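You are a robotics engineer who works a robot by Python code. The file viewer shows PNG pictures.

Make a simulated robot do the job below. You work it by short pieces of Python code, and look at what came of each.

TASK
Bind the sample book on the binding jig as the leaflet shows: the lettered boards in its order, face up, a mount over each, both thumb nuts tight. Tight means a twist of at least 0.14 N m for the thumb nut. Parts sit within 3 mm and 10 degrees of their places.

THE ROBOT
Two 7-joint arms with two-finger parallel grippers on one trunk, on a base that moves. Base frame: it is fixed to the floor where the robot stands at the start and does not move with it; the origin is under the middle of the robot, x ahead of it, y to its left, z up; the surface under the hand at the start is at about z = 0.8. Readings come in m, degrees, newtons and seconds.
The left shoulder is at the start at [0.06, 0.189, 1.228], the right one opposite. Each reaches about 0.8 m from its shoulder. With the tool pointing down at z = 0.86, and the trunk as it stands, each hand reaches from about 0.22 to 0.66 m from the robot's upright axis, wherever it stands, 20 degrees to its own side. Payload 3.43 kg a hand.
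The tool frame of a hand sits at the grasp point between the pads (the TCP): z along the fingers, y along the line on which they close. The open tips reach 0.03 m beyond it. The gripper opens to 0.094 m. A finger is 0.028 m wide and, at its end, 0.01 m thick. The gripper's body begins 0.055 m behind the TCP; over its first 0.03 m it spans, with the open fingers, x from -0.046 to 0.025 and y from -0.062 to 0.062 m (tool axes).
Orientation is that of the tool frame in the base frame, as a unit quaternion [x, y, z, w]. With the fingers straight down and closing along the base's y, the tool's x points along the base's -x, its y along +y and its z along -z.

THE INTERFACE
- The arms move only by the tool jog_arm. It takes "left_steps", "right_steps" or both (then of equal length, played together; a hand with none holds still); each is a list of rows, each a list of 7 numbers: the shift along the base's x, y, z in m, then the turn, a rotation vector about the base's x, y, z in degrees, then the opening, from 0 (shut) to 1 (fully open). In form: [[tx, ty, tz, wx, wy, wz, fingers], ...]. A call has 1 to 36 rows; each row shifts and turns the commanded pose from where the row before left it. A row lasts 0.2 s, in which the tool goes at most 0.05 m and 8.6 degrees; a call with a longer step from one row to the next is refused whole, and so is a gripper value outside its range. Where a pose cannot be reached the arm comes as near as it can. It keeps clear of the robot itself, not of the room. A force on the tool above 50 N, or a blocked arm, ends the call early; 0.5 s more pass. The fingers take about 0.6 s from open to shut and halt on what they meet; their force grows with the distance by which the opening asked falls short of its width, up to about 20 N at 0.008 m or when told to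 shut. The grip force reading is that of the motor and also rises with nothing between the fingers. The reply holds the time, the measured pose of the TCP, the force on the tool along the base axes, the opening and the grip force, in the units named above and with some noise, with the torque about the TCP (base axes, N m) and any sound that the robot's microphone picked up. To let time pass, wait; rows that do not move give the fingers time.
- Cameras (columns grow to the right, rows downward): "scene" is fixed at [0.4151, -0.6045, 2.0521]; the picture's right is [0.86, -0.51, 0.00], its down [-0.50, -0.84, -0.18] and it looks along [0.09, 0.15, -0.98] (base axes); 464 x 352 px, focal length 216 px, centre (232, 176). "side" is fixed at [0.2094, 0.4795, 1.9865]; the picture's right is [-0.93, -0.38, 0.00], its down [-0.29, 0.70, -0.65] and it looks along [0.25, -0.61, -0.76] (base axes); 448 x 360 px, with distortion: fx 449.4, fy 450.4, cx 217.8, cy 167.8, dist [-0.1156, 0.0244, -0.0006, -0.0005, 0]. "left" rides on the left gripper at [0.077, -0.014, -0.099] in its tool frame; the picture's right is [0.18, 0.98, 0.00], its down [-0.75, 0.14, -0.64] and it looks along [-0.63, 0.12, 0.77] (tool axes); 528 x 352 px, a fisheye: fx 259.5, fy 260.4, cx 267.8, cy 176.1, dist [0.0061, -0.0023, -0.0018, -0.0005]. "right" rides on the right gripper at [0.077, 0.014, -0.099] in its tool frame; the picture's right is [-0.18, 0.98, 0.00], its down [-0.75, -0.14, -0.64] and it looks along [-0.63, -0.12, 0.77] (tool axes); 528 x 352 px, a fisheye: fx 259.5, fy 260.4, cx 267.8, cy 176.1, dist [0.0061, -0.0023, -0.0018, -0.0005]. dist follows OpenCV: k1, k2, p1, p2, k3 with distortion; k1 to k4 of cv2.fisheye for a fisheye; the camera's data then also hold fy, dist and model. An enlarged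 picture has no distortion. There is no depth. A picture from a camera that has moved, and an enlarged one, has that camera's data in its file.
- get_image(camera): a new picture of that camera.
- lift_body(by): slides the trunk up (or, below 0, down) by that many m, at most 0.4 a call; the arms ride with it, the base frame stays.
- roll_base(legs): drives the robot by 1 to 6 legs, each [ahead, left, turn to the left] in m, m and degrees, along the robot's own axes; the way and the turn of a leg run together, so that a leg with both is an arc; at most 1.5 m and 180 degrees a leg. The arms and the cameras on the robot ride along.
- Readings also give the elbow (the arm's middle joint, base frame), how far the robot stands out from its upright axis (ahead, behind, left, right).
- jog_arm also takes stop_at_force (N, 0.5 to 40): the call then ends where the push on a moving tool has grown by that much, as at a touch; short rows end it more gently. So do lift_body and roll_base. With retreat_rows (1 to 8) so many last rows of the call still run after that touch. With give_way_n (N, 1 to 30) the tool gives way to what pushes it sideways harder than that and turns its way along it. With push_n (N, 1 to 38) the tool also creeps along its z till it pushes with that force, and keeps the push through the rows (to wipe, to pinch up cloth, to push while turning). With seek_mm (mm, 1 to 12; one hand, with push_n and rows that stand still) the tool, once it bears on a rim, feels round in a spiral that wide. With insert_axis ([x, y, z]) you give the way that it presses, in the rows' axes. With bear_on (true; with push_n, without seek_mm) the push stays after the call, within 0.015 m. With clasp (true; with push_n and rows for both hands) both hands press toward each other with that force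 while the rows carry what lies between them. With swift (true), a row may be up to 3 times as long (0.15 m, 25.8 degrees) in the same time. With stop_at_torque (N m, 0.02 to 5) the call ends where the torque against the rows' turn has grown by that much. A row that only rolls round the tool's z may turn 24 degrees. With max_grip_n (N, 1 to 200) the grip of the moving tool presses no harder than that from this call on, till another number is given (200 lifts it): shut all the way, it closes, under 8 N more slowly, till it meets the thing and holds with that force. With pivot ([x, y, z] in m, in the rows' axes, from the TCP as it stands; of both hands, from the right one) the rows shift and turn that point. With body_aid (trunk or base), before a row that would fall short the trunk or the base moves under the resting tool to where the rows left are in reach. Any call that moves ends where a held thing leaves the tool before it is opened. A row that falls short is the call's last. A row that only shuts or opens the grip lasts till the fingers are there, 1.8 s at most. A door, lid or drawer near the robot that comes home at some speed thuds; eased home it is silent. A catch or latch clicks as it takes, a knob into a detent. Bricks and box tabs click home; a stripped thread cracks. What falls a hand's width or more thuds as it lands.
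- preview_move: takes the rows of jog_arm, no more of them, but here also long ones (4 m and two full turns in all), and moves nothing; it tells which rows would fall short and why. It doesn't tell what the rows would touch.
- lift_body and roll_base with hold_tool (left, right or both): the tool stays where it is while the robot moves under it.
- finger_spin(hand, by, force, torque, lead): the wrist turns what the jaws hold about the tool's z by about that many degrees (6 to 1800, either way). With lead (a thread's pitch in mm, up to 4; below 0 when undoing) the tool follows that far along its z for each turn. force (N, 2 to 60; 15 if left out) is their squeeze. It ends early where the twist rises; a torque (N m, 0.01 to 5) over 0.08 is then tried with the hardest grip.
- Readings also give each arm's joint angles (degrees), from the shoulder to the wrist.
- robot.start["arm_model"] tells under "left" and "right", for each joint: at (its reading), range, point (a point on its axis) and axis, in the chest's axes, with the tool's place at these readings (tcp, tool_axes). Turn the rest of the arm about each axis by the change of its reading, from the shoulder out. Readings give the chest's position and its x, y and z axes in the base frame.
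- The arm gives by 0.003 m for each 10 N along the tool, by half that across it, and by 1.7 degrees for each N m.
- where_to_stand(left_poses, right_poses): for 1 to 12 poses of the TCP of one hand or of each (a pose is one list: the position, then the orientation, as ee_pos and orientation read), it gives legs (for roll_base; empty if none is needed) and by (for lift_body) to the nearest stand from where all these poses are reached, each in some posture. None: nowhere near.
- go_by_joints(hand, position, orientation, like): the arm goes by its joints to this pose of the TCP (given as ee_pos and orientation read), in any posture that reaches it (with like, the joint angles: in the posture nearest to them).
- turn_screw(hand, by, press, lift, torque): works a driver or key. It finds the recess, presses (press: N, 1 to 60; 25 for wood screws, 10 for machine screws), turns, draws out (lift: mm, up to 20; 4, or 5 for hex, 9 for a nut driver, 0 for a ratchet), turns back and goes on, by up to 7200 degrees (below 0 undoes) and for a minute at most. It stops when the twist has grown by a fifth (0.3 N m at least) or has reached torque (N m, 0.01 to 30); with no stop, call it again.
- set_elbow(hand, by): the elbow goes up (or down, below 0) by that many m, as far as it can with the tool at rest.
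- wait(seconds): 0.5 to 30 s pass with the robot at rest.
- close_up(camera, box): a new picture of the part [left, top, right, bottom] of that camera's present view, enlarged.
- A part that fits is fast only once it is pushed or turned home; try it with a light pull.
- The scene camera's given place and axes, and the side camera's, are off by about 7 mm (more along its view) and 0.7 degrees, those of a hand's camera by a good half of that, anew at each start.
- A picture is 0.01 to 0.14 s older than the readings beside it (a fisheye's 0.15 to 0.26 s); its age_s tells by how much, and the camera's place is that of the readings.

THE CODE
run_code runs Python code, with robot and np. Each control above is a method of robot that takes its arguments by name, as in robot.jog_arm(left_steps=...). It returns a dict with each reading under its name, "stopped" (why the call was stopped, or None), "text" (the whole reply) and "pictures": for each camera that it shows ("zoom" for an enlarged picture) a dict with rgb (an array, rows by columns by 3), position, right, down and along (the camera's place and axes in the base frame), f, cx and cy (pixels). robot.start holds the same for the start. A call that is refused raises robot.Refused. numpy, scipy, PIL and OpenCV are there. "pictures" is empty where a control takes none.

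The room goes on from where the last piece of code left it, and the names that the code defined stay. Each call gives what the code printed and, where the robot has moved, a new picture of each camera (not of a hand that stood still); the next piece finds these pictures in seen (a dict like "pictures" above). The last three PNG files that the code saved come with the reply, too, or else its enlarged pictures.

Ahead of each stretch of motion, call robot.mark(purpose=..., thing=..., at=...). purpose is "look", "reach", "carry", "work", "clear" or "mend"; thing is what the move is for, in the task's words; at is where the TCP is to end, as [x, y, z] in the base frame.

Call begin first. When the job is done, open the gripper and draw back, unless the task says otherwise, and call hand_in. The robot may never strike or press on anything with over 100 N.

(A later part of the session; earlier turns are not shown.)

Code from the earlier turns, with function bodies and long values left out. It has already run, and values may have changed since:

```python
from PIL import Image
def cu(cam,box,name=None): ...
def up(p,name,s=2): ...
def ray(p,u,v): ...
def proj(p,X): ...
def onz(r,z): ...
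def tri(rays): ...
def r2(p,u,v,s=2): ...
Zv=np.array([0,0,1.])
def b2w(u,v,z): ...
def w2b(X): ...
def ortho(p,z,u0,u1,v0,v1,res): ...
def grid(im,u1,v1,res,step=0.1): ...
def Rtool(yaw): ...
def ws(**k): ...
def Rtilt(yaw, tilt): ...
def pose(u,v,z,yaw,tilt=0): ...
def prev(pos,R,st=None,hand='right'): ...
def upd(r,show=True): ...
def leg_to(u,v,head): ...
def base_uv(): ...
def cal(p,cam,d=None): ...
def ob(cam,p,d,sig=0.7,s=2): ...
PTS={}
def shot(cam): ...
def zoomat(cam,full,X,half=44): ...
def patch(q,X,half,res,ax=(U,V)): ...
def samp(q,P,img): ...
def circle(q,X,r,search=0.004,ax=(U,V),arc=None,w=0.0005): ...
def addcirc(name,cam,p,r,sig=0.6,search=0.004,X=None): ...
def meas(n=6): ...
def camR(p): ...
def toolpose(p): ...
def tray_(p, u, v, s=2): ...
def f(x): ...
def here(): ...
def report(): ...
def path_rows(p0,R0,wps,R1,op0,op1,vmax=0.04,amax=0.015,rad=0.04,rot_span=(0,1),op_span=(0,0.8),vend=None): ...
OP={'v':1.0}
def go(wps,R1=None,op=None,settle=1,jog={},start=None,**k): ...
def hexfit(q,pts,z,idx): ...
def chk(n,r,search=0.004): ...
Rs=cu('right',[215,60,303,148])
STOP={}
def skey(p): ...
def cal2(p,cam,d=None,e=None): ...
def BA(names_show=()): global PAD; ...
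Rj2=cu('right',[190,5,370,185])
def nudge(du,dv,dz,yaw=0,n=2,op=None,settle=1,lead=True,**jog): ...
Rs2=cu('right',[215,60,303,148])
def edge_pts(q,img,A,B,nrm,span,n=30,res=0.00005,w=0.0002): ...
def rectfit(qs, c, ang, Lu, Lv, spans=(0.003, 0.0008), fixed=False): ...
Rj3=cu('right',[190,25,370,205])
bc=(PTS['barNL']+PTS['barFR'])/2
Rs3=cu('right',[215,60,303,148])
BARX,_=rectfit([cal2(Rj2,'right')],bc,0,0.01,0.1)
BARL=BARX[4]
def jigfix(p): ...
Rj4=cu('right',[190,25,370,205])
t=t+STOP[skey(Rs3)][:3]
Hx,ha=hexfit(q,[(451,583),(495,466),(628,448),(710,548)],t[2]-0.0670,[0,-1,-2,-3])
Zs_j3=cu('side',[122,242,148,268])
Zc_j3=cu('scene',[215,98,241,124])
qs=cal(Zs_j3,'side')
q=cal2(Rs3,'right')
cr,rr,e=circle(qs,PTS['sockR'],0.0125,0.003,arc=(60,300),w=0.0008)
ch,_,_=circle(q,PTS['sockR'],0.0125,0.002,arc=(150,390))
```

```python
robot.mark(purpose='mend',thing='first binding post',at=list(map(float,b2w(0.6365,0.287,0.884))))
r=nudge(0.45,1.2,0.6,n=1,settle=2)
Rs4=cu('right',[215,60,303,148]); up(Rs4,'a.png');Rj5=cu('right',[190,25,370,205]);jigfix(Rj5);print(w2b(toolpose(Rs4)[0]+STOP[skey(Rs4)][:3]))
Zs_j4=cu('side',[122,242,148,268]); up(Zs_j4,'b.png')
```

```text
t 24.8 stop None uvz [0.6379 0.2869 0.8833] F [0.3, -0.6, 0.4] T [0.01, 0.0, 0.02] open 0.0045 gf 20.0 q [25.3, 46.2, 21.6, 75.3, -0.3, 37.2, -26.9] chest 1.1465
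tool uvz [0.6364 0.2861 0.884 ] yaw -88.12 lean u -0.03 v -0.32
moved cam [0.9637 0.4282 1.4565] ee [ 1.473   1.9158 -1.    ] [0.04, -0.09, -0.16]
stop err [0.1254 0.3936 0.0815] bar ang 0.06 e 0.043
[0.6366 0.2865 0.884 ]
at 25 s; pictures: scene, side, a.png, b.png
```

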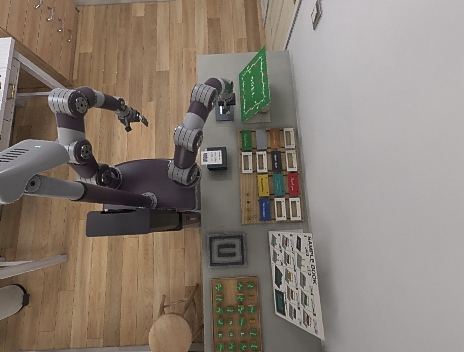

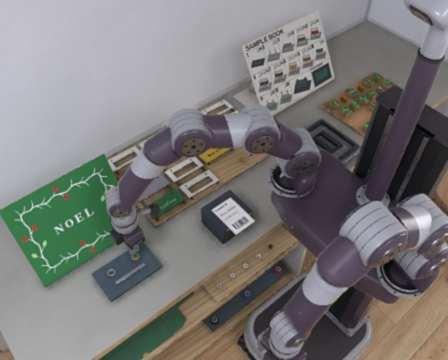

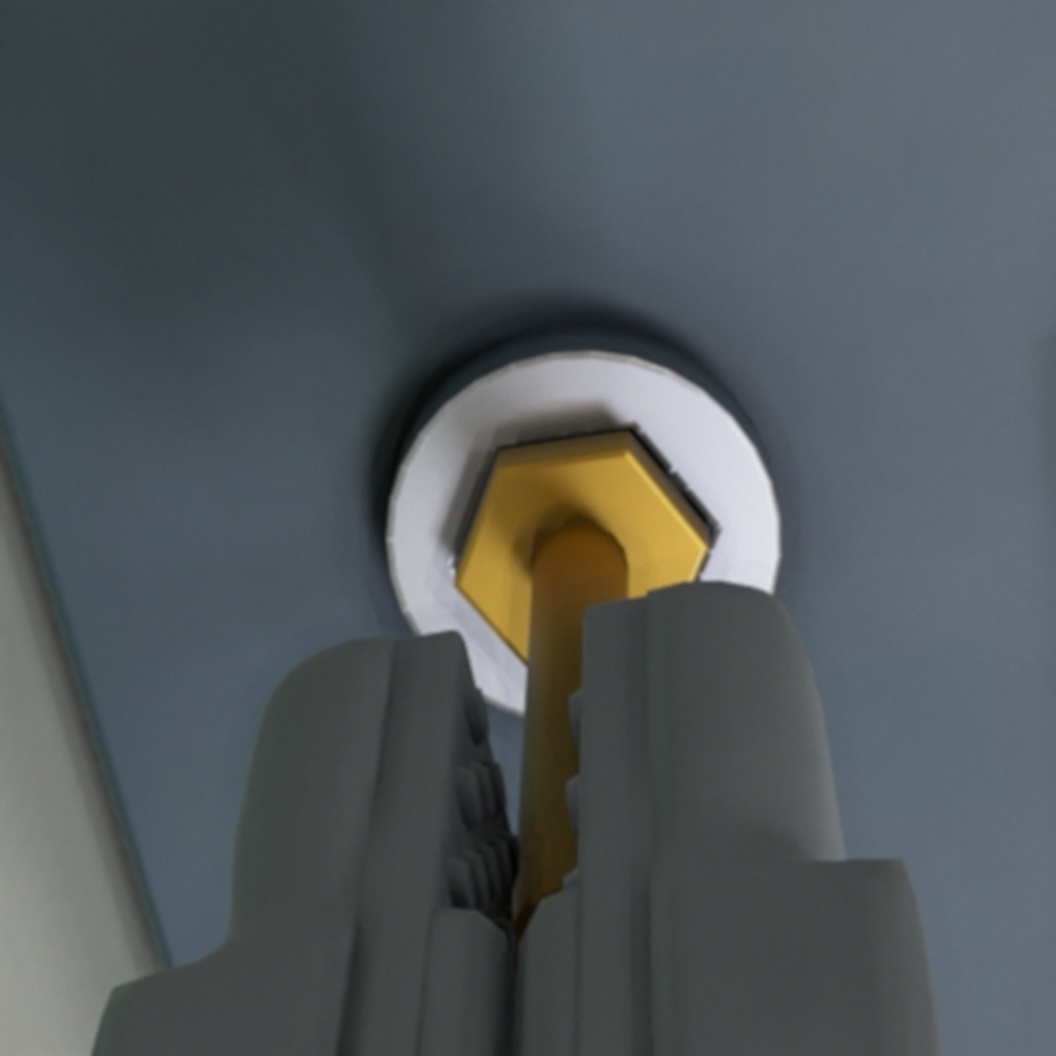

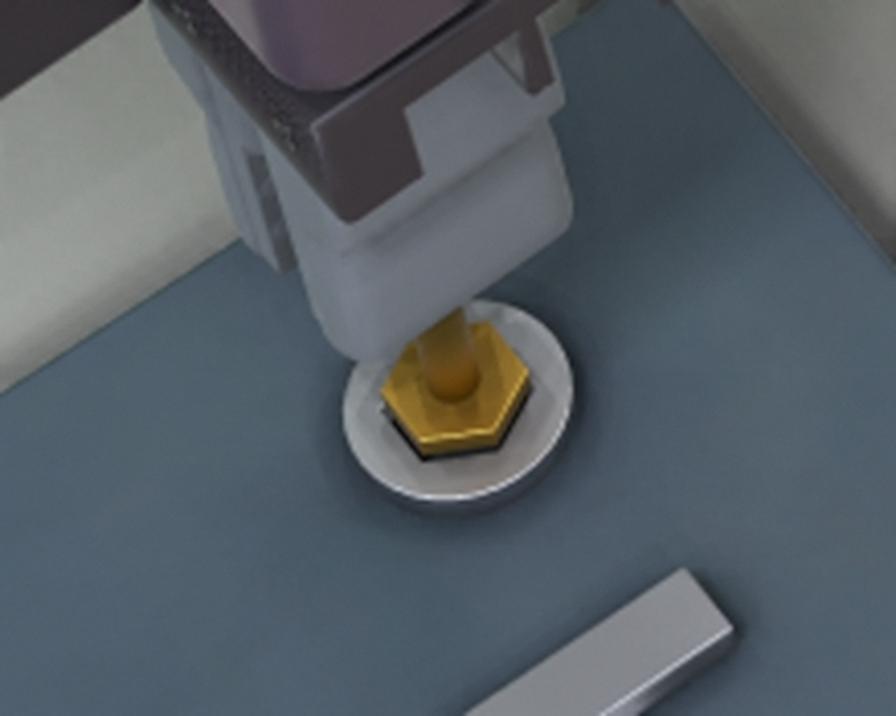

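```python
robot.mark(purpose='carry',thing='first binding post',at=list(map(float,b2w(0.6365,0.287,0.879))))
r=nudge(0,0.45,-5.0,n=4,settle=2,stop_at_force=3)
Rs5=cu('right',[215,60,303,148]); up(Rs5,'a.png');Rj6=cu('right',[190,25,370,205]);jigfix(Rj6);print(w2b(toolpose(Rs5)[0]+STOP[skey(Rs5)][:3]))
Zs_j4=cu('side',[122,242,148,268]); up(Zs_j4,'b.png')
```

```text
t 26.3 stop stopped in row 5 (right hand): the force on the tool changed by as much as was asked; the commanded pose now lies on the row's line, as far along as the tool got uvz [0.6371 0.2871 0.8805] F [-0.1, 0.2, 1.3] T [0.04, -0.01, -0.01] open 0.0045 gf 19.5 q [25.3, 46.6, 21.8, 75.1, -0.3, 36.8, -26.8] chest 1.1465
tool uvz [0.6369 0.2864 0.881 ] yaw -88.14 lean u 0.04 v -0.30
moved cam [ 0.4593  0.3078 -2.9578] ee [-0.8115  0.2481 -2.8   ] None
['t: 26.3', "right joints allow a turn about the tool's z of: [200.0, -140.0]", "stopped in row 5 (right hand): the force on the tool changed by as much as was asked; the commanded pose now lies on the row's line, as far along as the tool got"]
stop err [-0.3486  0.0533 -0.7576] bar ang 0.04 e 0.046
[0.6366 0.2864 0.8802]
at 26 s; pictures: scene, right, side, a.png, b.png
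```

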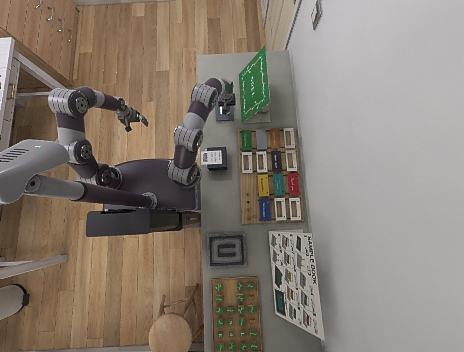

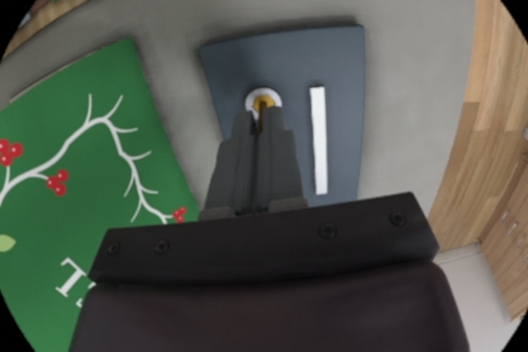

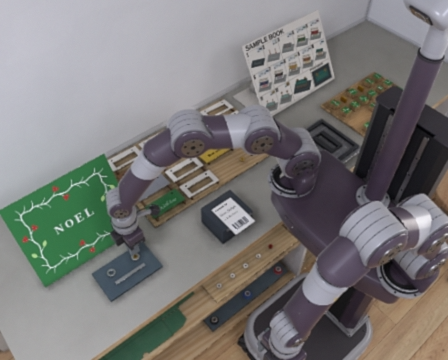

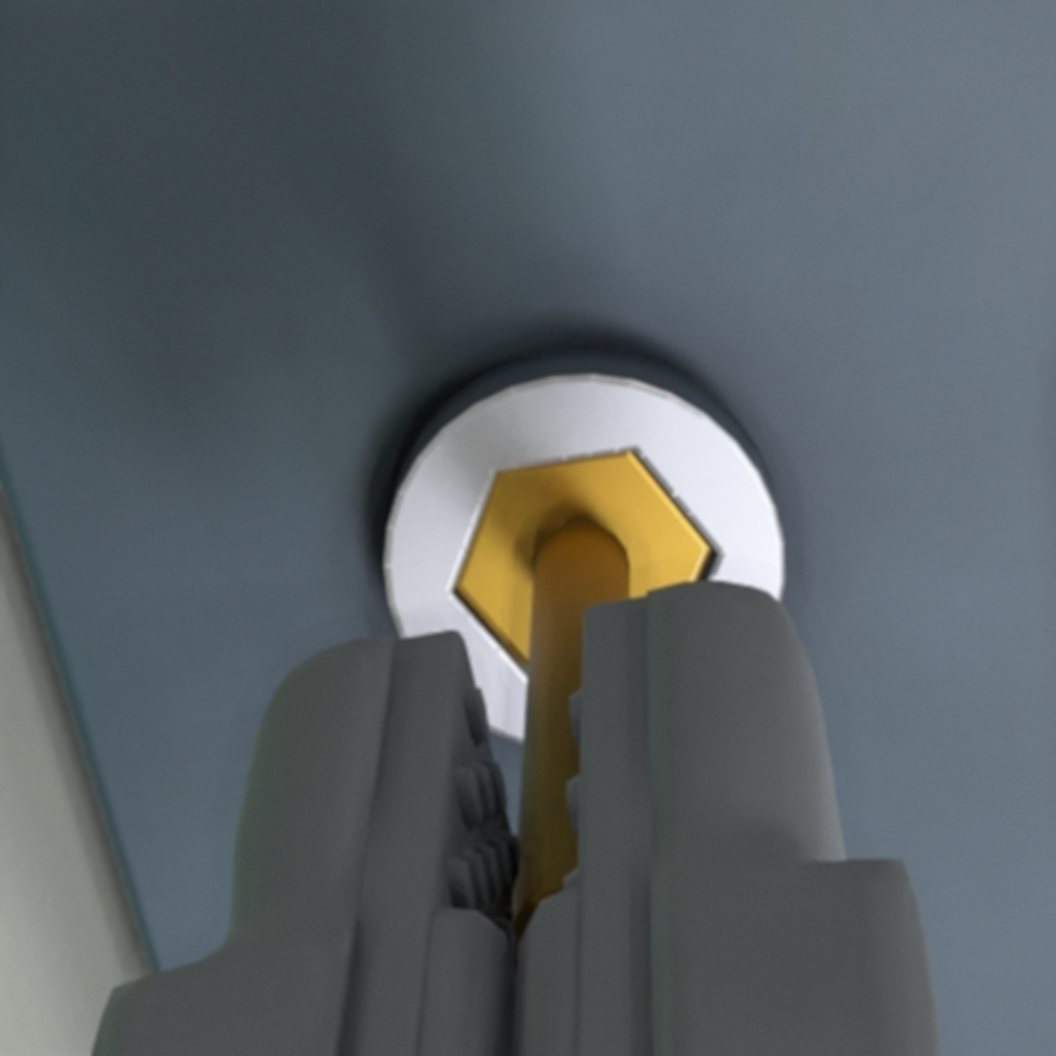

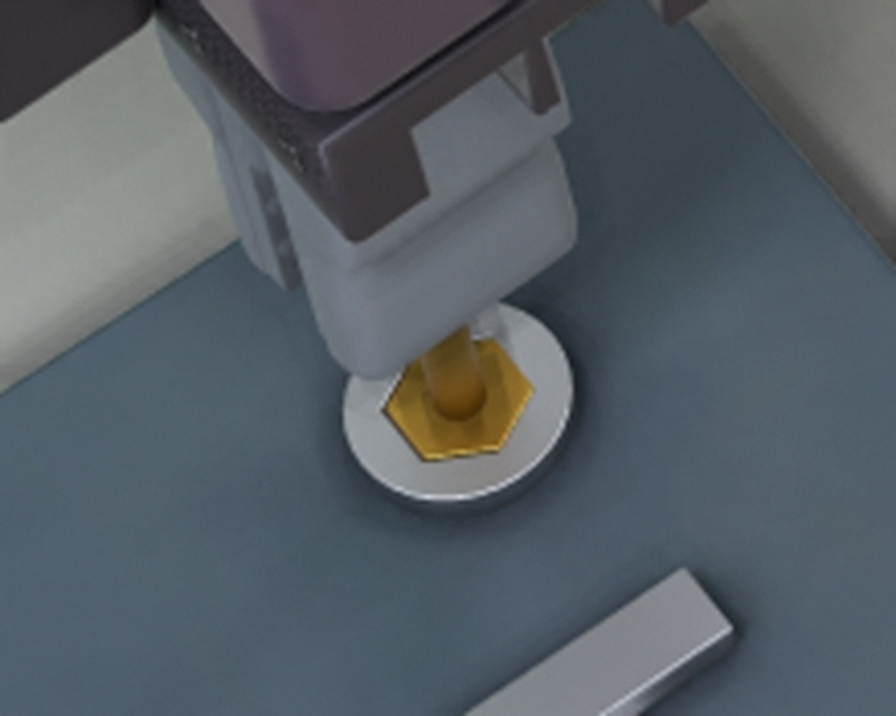

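```python
def here():
    p=shot('right');t,R=toolpose(p);e=STOP.get(skey(p))
    return (t if e is None else t+e[:3]),R
def release_go(wps,R1,op_rel,op,up=0.03,**k):
    # open in place for one row, then flow on
    t,R=here()
    rows=[[0]*6+[op_rel]]*2+path_rows(t,R,[t+Zv*up]+wps,R1,op_rel,op,**k)+[[0]*6+[op]]
    return play(rows,wps[-1],R1)
def play(rows,tgt=None,R1=None,**jog):
    assert len(rows)<=36,len(rows)
    pv=robot.preview_move(right_steps=rows)['text']
    if 'every row is in reach' not in pv: raise RuntimeError(pv)
    r=upd(robot.jog_arm(right_steps=rows,**jog)); OP['v']=rows[-1][6]
    t,R=report()
    if tgt is not None: print('err mm',w2b(t-tgt)*1000,'rows',len(rows))
    if r['stopped'] or 'sound' in r['text'] or 'short' in r['text']: print([l for l in r['text'].split('\n') if not l.startswith(('left','right_','chest','trunk','robot x','stands'))])
    return r
t,R=here()
robot.mark(purpose='clear',thing='first binding post',at=list(map(float,t)))
r=play([[0]*6+[0.3]])
tgt=np.r_[PTS['p2t'][:2],0.876]
robot.mark(purpose='reach',thing='second binding post',at=list(map(float,tgt)))
r=go([np.r_[t[:2],0.935],b2w(0.72,0.05,0.94),np.r_[tgt[:2],0.93],tgt],Rtool(-79),op=0.3,rad=[0.025,0.1,0.025],rot_span=(0.15,0.85))
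Rp4=cu('right',[215,70,303,158]); up(Rp4,'a.png')
```

```text
t 26.9 stop None uvz [0.6384 0.287  0.8804] F [0.5, 0.6, -1.2] T [-0.01, 0.01, 0.02] open 0.028 gf 0.0 q [25.4, 46.8, 21.7, 74.9, -0.3, 36.9, -27.0] chest 1.1465
tool uvz [0.6373 0.2852 0.8798] yaw -88.14 lean u -0.06 v -0.43
t 32.2 stop None uvz [ 0.7633 -0.3449  0.8779] F [-0.2, 0.5, -0.5] T [-0.02, 0.01, -0.04] open 0.028 gf 0.2 q [123.2, 33.4, 31.2, 91.4, 0.5, 24.1, -134.5] chest 1.1492
tool uvz [ 0.7632 -0.3453  0.8777] yaw -78.97 lean u -0.11 v 0.23
err mm [-0.0904  0.8729  1.7132] rot [ 0.2539 -0.0064  0.029 ] rows 22
at 32 s; pictures: scene, right, side, a.png
```

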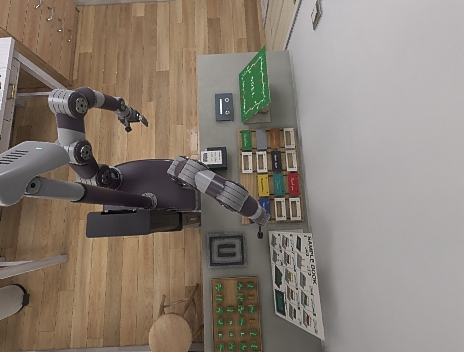

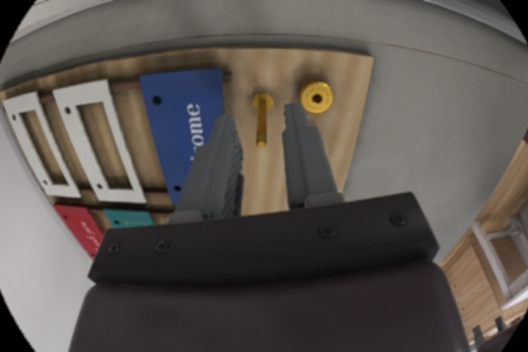

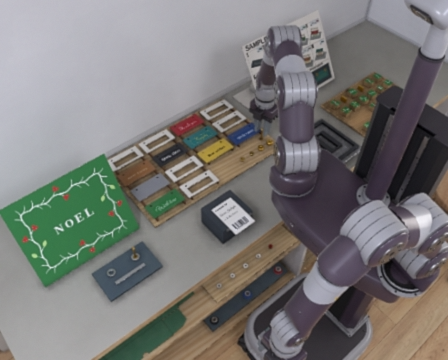

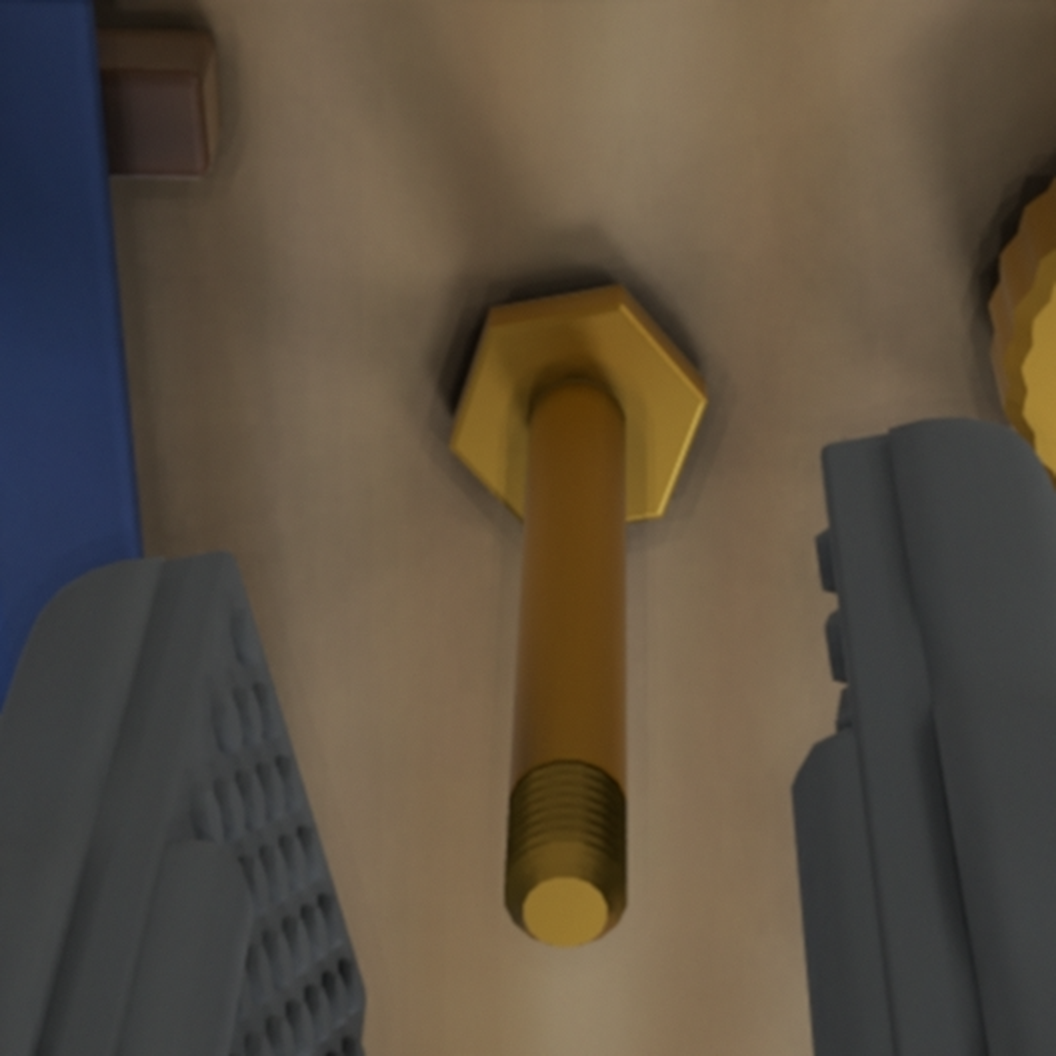

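```python
q=cal(Rp4,'right');t,R=toolpose(Rp4)
H,a=hexfit(q,[(451,447),(489,325),(622,305),(707,402),(661,518)],0.8100,[0,-1,-2,-3,-4]); Hin=R.T@(H-t);print('tool',Hin*1000)
# extra calibration views at this yaw
full=shot('right');ob('right',Rp4,{'p2t':(565,911)},1.0)
for n in('blueHR','blueHL'): addcirc(n,'right',zoomat('right',full,PTS[n]),0.0036,sig=1.0)
r=play([[0]*6+[0.14],[0]*6+[0.0],[0]*6+[0.0]])
Rp5=cu('right',[215,70,303,158]); up(Rp5,'a.png')
if r['right_gripper_force']>15:
    t,R=here();Hin[1]=-0.0002
    Rg=Rtool(-79-a+0.3); tgt=PTS['sockL']+Zv*(0.0035+0.008)-Rg@Hin; print(w2b(tgt))
    robot.mark(purpose='carry',thing='second binding post',at=list(map(float,tgt)))
    r=go([np.r_[t[:2],0.925],b2w(0.71,0.10,0.95),b2w(0.645,0.30,0.958),np.r_[tgt[:2],0.95],tgt],Rg,rad=[0.03,0.1,0.05,0.025],rot_span=(0.15,0.85))
    Rs=cu('right',[215,60,303,148]); up(Rs,'b.png')
    Zs_j4=cu('side',[100,255,126,281]); up(Zs_j4,'c.png')
```

```text
hex c [ 0.7635 -0.3455] R 8.09 ang 10.6 res 0.129
tool [ 0.529  -0.3456 67.7112]
blueHR [ 0.8374 -0.3538  0.8184] r 3.62 e 0.035 305 299
blueHL [ 0.8388 -0.2703  0.8184] r 3.64 e 0.030 294 261
t 33.6 stop None uvz [ 0.7625 -0.3441  0.878 ] F [0.2, 0.0, 2.7] T [-0.02, -0.03, -0.03] open 0.0048 gf 20.2 q [123.1, 33.5, 31.1, 91.4, 0.4, 24.2, -134.3] chest 1.1492
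tool uvz [ 0.7633 -0.3434  0.8789] yaw -78.99 lean u -0.18 v 0.31
[0.6363 0.3711 0.8941]
t 39.2 stop None uvz [0.6382 0.3691 0.891 ] F [0.1, -0.8, -0.4] T [-0.01, 0.01, 0.03] open 0.0048 gf 20.2 q [21.6, 64.0, 8.1, 55.8, -0.4, 52.2, -22.1] chest 1.1518
tool uvz [0.6375 0.3679 0.8907] yaw -89.14 lean u 0.29 v -0.28
err mm [ 1.1706 -3.2047 -3.3877] rot [-0.3872 -0.1239  0.1546] rows 24
at 39 s; pictures: scene, right, side, a.png, b.png, c.png
```

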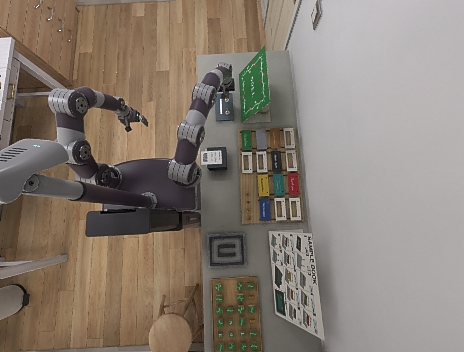

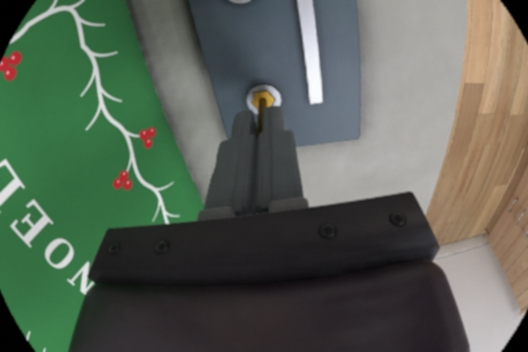

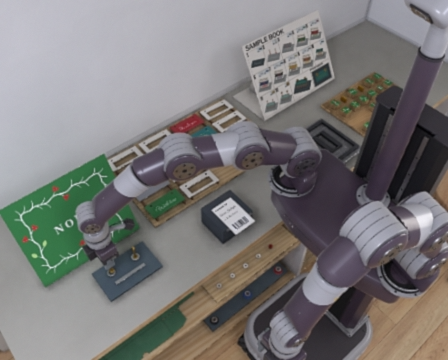

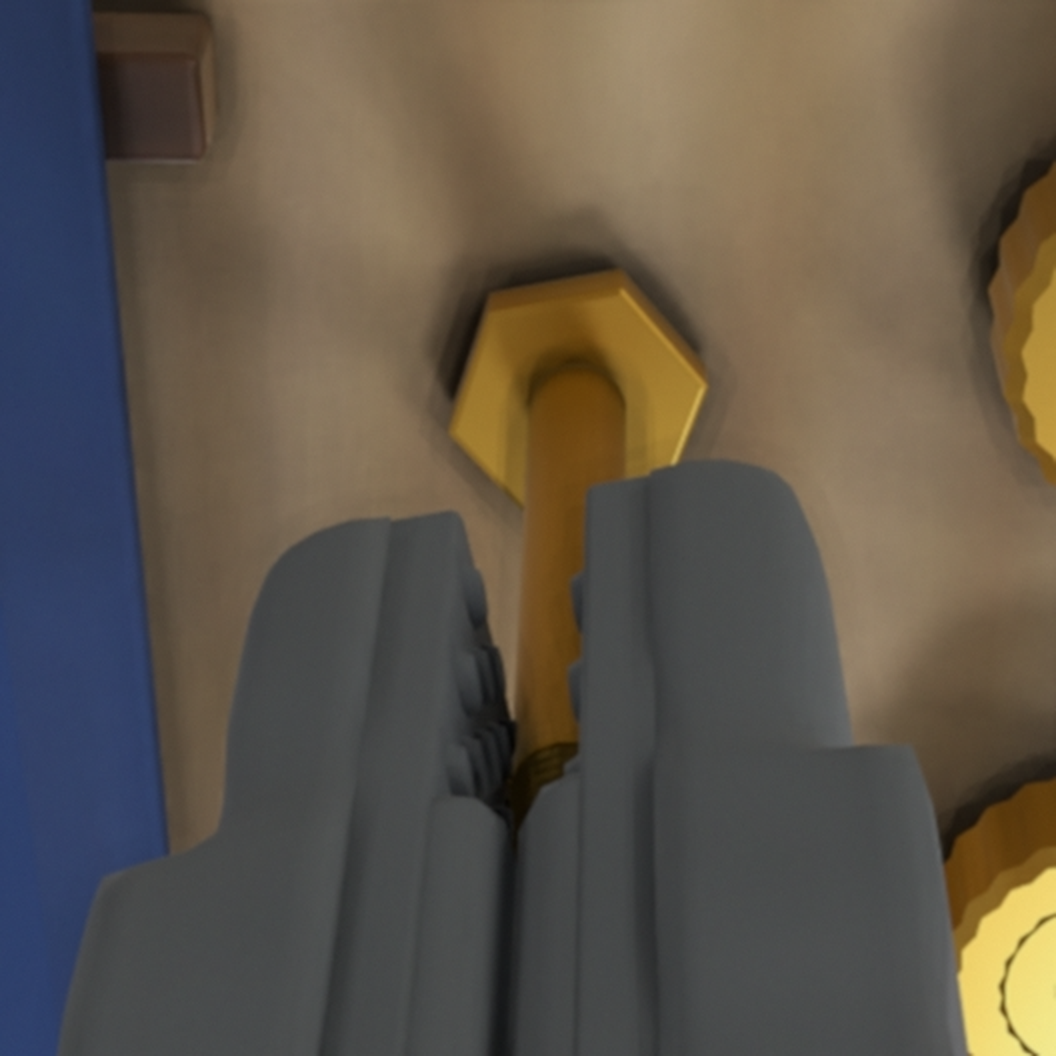

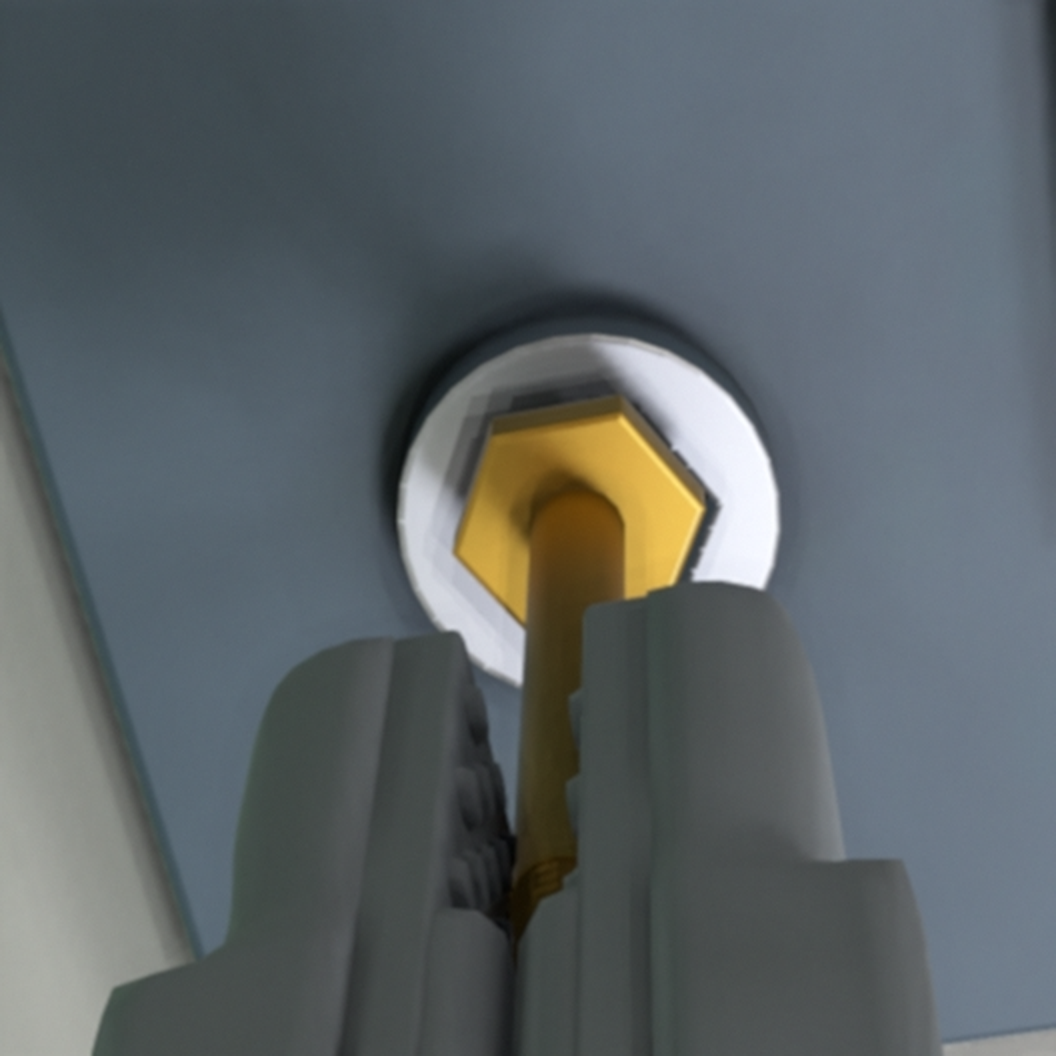

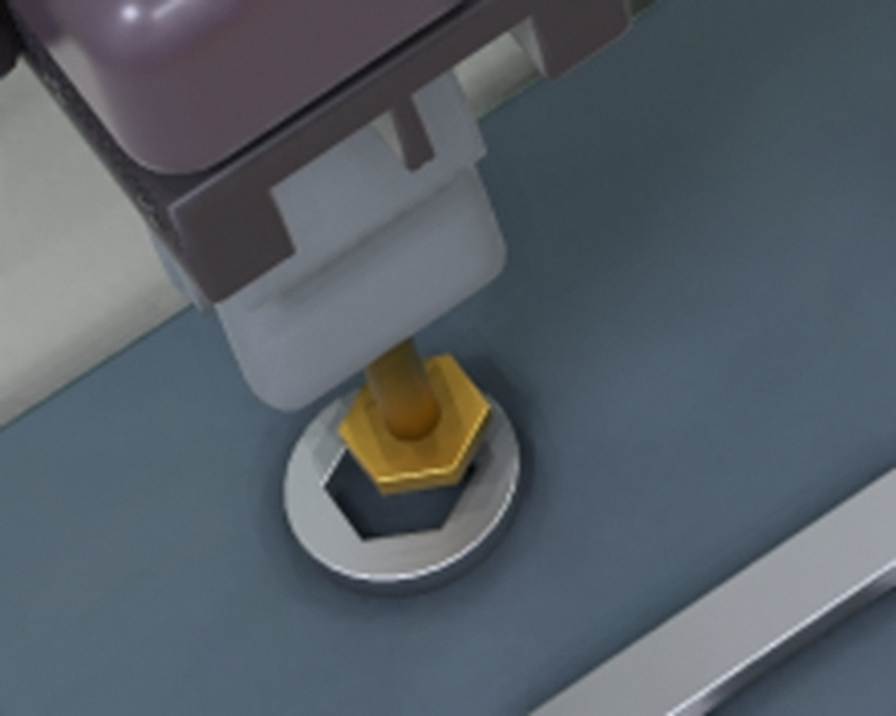

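```python
def head_off(p,hp,ps,sp,name,zs):
    qs=cal(ps,'side');q=cal2(p,'right')
    cr,rr,e=circle(qs,PTS[name],0.0125,0.003,arc=(90,270),w=0.0008);ch,r_,_=circle(q,PTS[name],0.0125,0.004,arc=(150,390));print(w2b(cr),rr,w2b(ch),r_)
    for zz in zs:
        A,_=hexfit(qs,sp,zz,range(len(sp)));B,_=hexfit(q,hp,zz,-np.arange(len(hp)))
        print(zz,w2b(A-cr)*1000,w2b(B-ch)*1000)
head_off(Rs,[(454,553),(492,433),(623,413),(705,510)],Zs_j4,[(339,430),(379,481),(455,471),(490,409),(447,356)],'sockL',(0.821,0.8225,0.824))
```

```text
[0.6364 0.3707 0.8149] 0.012529393830133835 [0.638  0.3691 0.8149] 0.012475590359778974
hex c [0.6379 0.367 ] R 8.03 ang 0.9 res 0.262
hex c [0.6381 0.3669] R 8.17 ang 0.4 res 0.114
0.821 [ 1.4541 -3.6476  6.1374] [ 0.1203 -2.2313  6.1374]
hex c [0.637  0.3672] R 8.02 ang 0.9 res 0.261
hex c [0.638  0.3662] R 8.10 ang 0.4 res 0.113
0.8225 [ 0.5767 -3.4386  7.6374] [-0.0233 -2.8735  7.6374]
hex c [0.6361 0.3674] R 8.01 ang 0.9 res 0.261
hex c [0.6378 0.3656] R 8.03 ang 0.4 res 0.112
0.824 [-0.3007 -3.2296  9.1374] [-0.1669 -3.5156  9.1374]
at 39 s; pictures: none, as the robot has not moved
```

```python
r=nudge(0.05,3.3,-3.5,n=2,settle=1)
Rs=cu('right',[215,60,303,148]); up(Rs,'b.png')
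Zs_j4=cu('side',[100,255,126,281]); up(Zs_j4,'c.png')
q=cal2(Rs,'right');t,R=toolpose(Rs);ch,r_,_=circle(q,PTS['sockL'],0.0125,0.004,arc=(150,390))
B,_=hexfit(q,[(454,553),(492,433),(623,413),(705,510)],t[2]-0.0674,[0,-1,-2,-3]);print(r_,w2b(B-ch)*1000)
```

```text
t 39.9 stop None uvz [0.6367 0.372  0.8872] F [0.1, 0.7, 0.0] T [-0.03, 0.01, 0.01] open 0.0048 gf 19.5 q [21.4, 65.4, 7.6, 54.4, -0.5, 52.8, -21.9] chest 1.1518
tool uvz [0.636  0.3718 0.8866] yaw -89.21 lean u 0.25 v -0.40
moved cam [-1.4832  3.8704 -4.0595] ee [-1.5023  2.8254 -3.8   ] None
hex c [0.6364 0.3696] R 8.06 ang 0.3 res 0.111
0.01233039365988779 [-0.2775  0.1712  4.364 ]
at 40 s; pictures: scene, right, side, b.png, c.png
```

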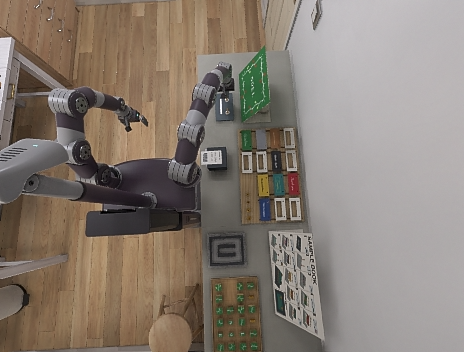

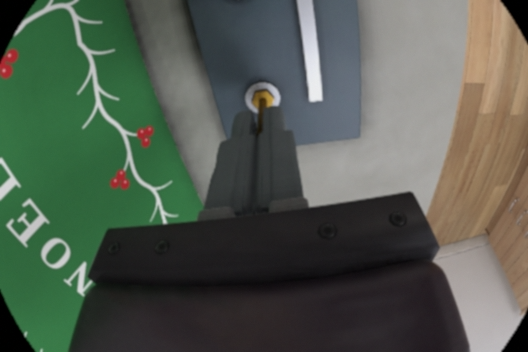

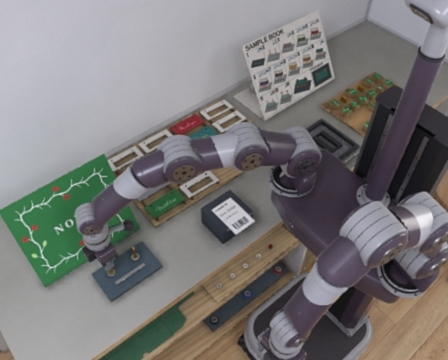

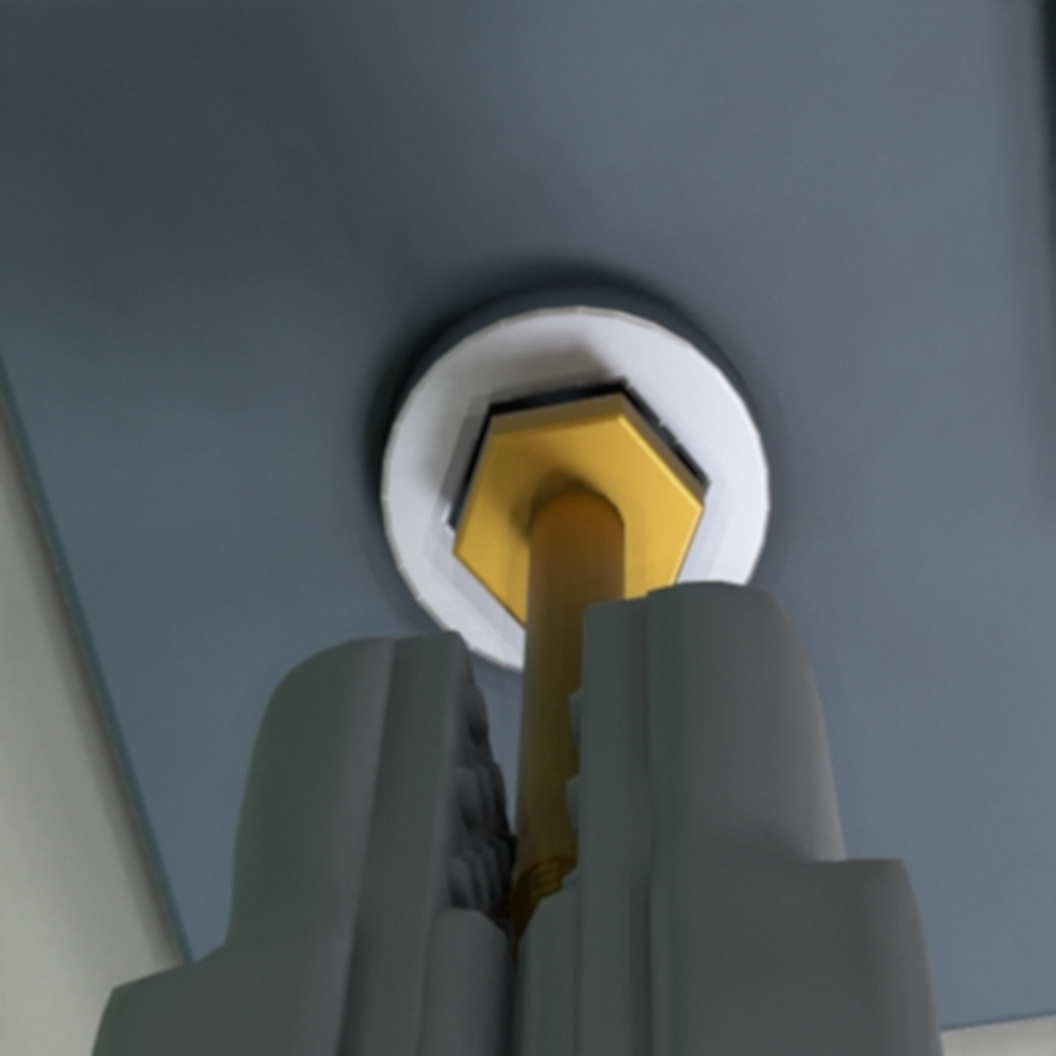

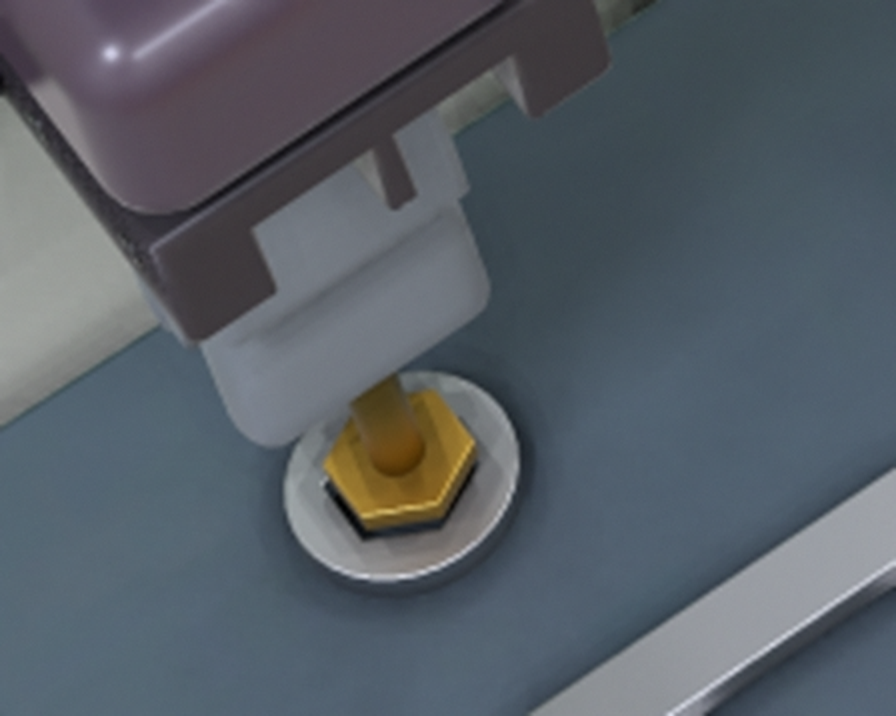

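```python
import io,contextlib
def head_off(p,hp,ps,sp,name):
    qs=cal(ps,'side');q=cal2(p,'right')
    cr,rr,e=circle(qs,PTS[name],0.0125,0.003,arc=(90,270),w=0.0008);ch,r_,_=circle(q,PTS[name],0.0125,0.004,arc=(150,390));best=[]
    with contextlib.redirect_stdout(io.StringIO()):
      for zz in np.arange(0.814,0.826,0.0002):
        A,_=hexfit(qs,sp,zz,range(len(sp)));B,_=hexfit(q,hp,zz,-np.arange(len(hp)))
        best.append((np.linalg.norm(A-cr-B+ch),w2b(A-cr+B-ch)*500))
    return min(best,key=lambda a:a[0])
e,d=head_off(Rs,[(454,553),(492,433),(623,413),(705,510)],Zs_j4,[(323,468),(364,519),(440,510),(475,446),(432,394)],'sockL');print(e,d)
if np.abs(d[:2]).max()<0.8:
    r=nudge(-d[0],-d[1]+0.25,-d[2]-1.2,n=4,settle=2,stop_at_force=3)
Rs=cu('right',[215,60,303,148]); up(Rs,'b.png')
Zs_j4=cu('side',[100,255,126,281]); up(Zs_j4,'c.png')
```

```text
0.00041213531392747716 [-0.4697 -0.1216  4.7374]
t 41.3 stop None uvz [0.6368 0.3733 0.882 ] F [0.4, -0.6, -0.3] T [0.03, 0.03, 0.0] open 0.0048 gf 20.6 q [21.4, 66.2, 7.5, 53.7, -0.5, 52.7, -21.8] chest 1.1518
tool uvz [0.6362 0.372  0.883 ] yaw -89.14 lean u 0.29 v -0.43
moved cam [ 0.2021  0.188  -3.6337] ee [ 0.0547  1.3882 -5.2   ] [-0.18, -0.53, -0.17]
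at 41 s; pictures: scene, right, side, b.png, c.png
```

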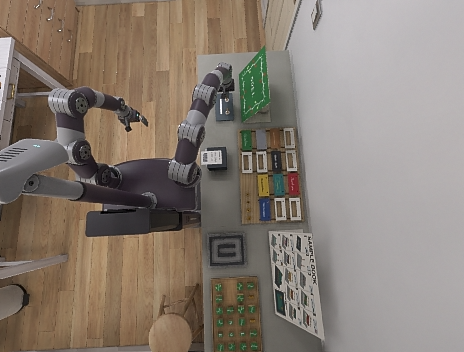

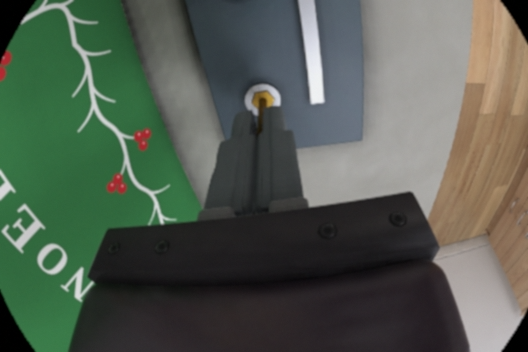

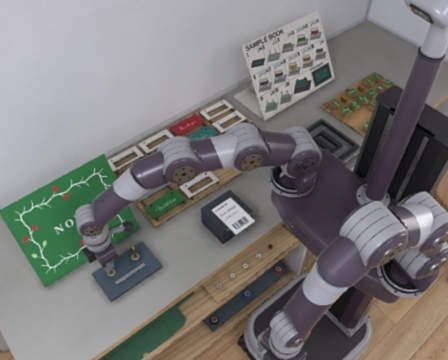

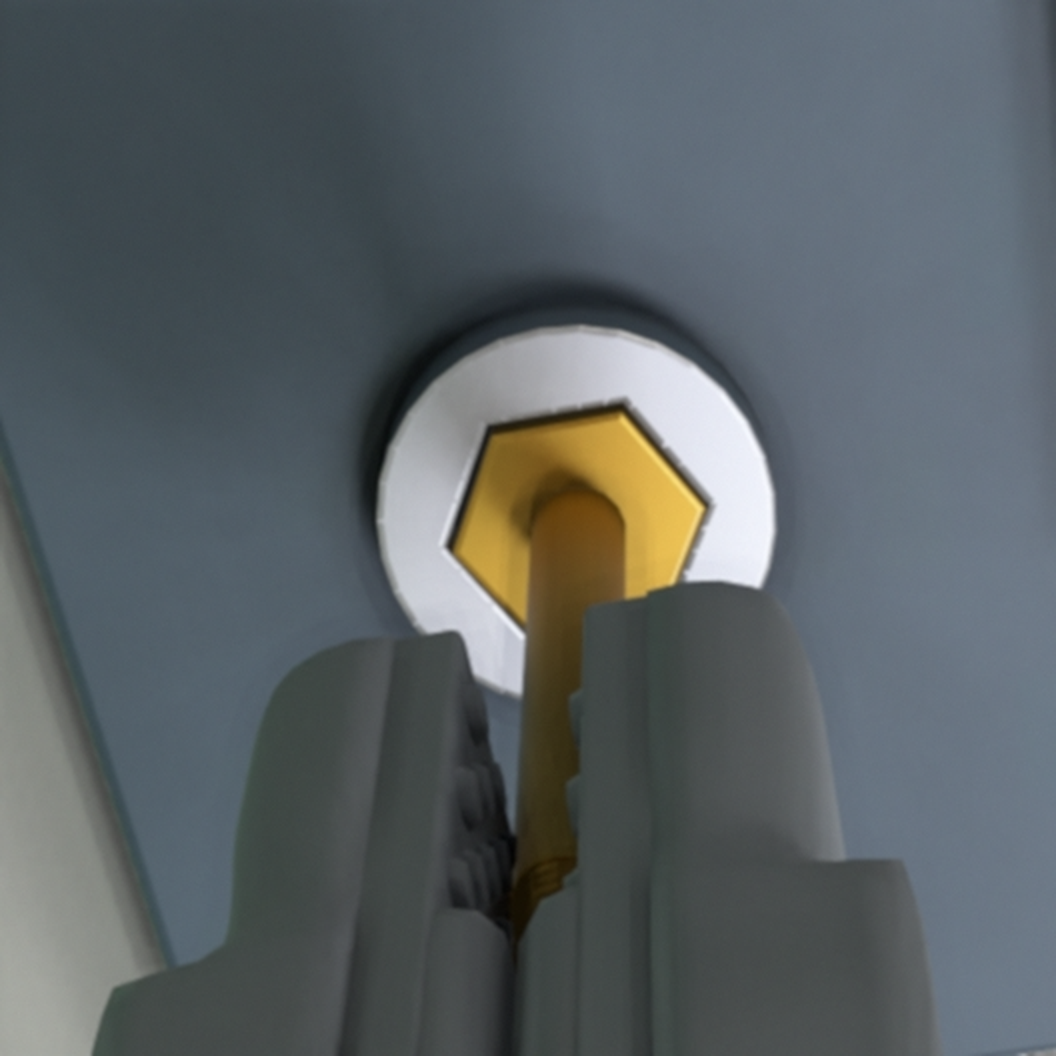

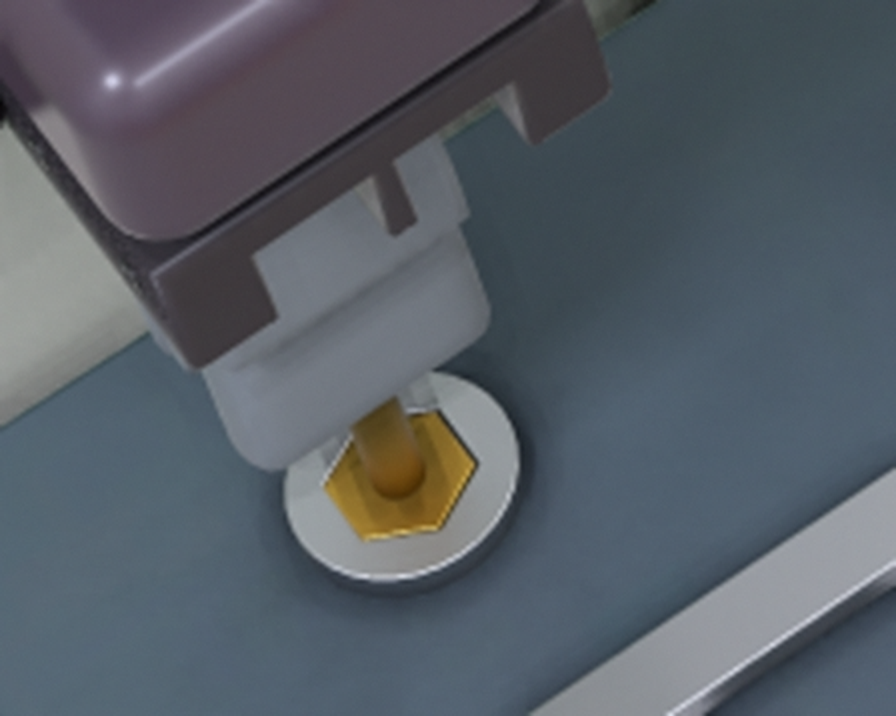

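```python
BA(['sockL','sockR','blueHR','greyHL','greyHR'])
ZB=PTS['greyHL'][2]
guess={'green':(0.743,0.103),'grey':(0.830,0.102),'brown':(0.915,0.102),'m4':(0.998,0.100),'m1':(0.736,-0.035),'m2':(0.824,-0.036),'black':(0.915,-0.037),'m3':(0.998,-0.037),
'yellow':(0.822,-0.175),'teal':(0.912,-0.176),'red':(0.998,-0.176),'blue':(0.819,-0.312),'m5':(0.908,-0.313),'m6':(0.995,-0.316)}
fc=shot('scene');BRD={};tiles=[]
for n,g in guess.items():
    c=b2w(*g,ZB); p=zoomat('scene',fc,c,half=20); q=cal(p,'scene')
    x,e=rectfit([q],c,0,0.06,0.128,spans=(0.007,0.003,0.0015)); BRD[n]=x; print(n,x*[1,1,57.3,1000,1000],'%.2f'%e); tiles.append(patch(q,b2w(*x[:2],ZB),0.075,0.0006))
Image.fromarray(np.vstack([np.hstack(tiles[:5]),np.hstack(tiles[5:10]),np.hstack(tiles[10:]+tiles[:1])])).save('a.png')
Zc_o=cu('scene',[225,35,305,135]);up(Zc_o,'b.png')
Zc_l=cu('scene',[255,195,335,265]);up(Zc_l,'c.png')
```

```text
right [2.7478 2.5711 0.3635] [-0.47    0.2672 -0.0426] sd [0.3093 0.478  0.6379] [0.1272 0.111  0.0871] pad [13.718  30.0228  0.851 ]
cost 28.15006186694039 n 388
big []
[0.036 0.137 1.102] [ 0.09 -0.18  0.07] [-0.04 -0.   -0.01]
[ 0.413 -0.257  1.158] [0.23 0.64 0.31] [ 0.05 -0.07  0.02]
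[0.229 0.244 1.102] [ 0.02  0.15 -0.05] [ 0.03 -0.02 -0.  ]
[ 0.736 -0.389  0.974] [0.82 0.43 0.21] [ 0.01 -0.02 -0.02]
[ 0.744 -0.394  1.01 ] [-0.5  -0.65 -0.22] [-0.01  0.04  0.01]
[ 0.764 -0.424  0.976] [-0.15 -0.49  0.41] [ 0.01 -0.04 -0.02]
[0.562 0.065 1.159] [ 1.08 -0.2  -0.17] [-0.06 -0.01 -0.01]
[0.668 0.051 1.079] [-0.17  0.04 -0.2 ] [ 0.    0.02 -0.01]
[0.627 0.212 0.996] [-1.4   0.14 -0.33] [0.02 0.03 0.02]
sockL [0.6364 0.3706 0.815 ] [1.0037 1.0144 1.0206]
sockR [0.6365 0.2863 0.8149] [0.8496 0.8559 1.0134]
blueHR [ 0.8378 -0.3539  0.8181] [0.7085 0.6416 0.9486]
greyHL [0.8483 0.1444 0.8181] [0.8926 0.7278 0.9474]
greyHR [0.8486 0.0604 0.8181] [0.8132 0.6817 0.9481]
green [  0.7421   0.1031   0.0995  58.2311 124.0497] 0.07
grey [  0.8296   0.1022   0.1984  58.1536 124.1245] 0.10
brown [  0.9128   0.1058  -1.2198  58.0401 128.1132] 0.09
m4 [  0.9963   0.1011  -0.7623  58.4652 124.3816] 0.15
m1 [  0.7365  -0.0346  -1.5776  58.2253 124.2504] 0.12
m2 [  0.8226  -0.0354  -1.0414  58.4152 124.3578] 0.13
black [  0.9104  -0.0362  -0.6598  62.3695 124.0176] 0.07
m3 [  0.9948  -0.037   -0.2227  58.5513 124.3009] 0.13
yellow [  0.8212  -0.1736   0.268   58.2201 124.1056] 0.10
teal [  0.9095  -0.1739   0.3078  58.1984 124.0092] 0.09
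red [  0.9953  -0.1753  -0.4779  61.8428 123.9944] 0.07
blue [  0.8196  -0.3116  -1.0503  58.2005 123.947 ] 0.06
m5 [  0.9058  -0.3125  -0.674   58.442  124.0888] 0.13
m6 [  0.9975  -0.3167  -1.2907  59.7439 124.0745] 0.09
at 41 s; pictures: a.png, b.png, c.png
```

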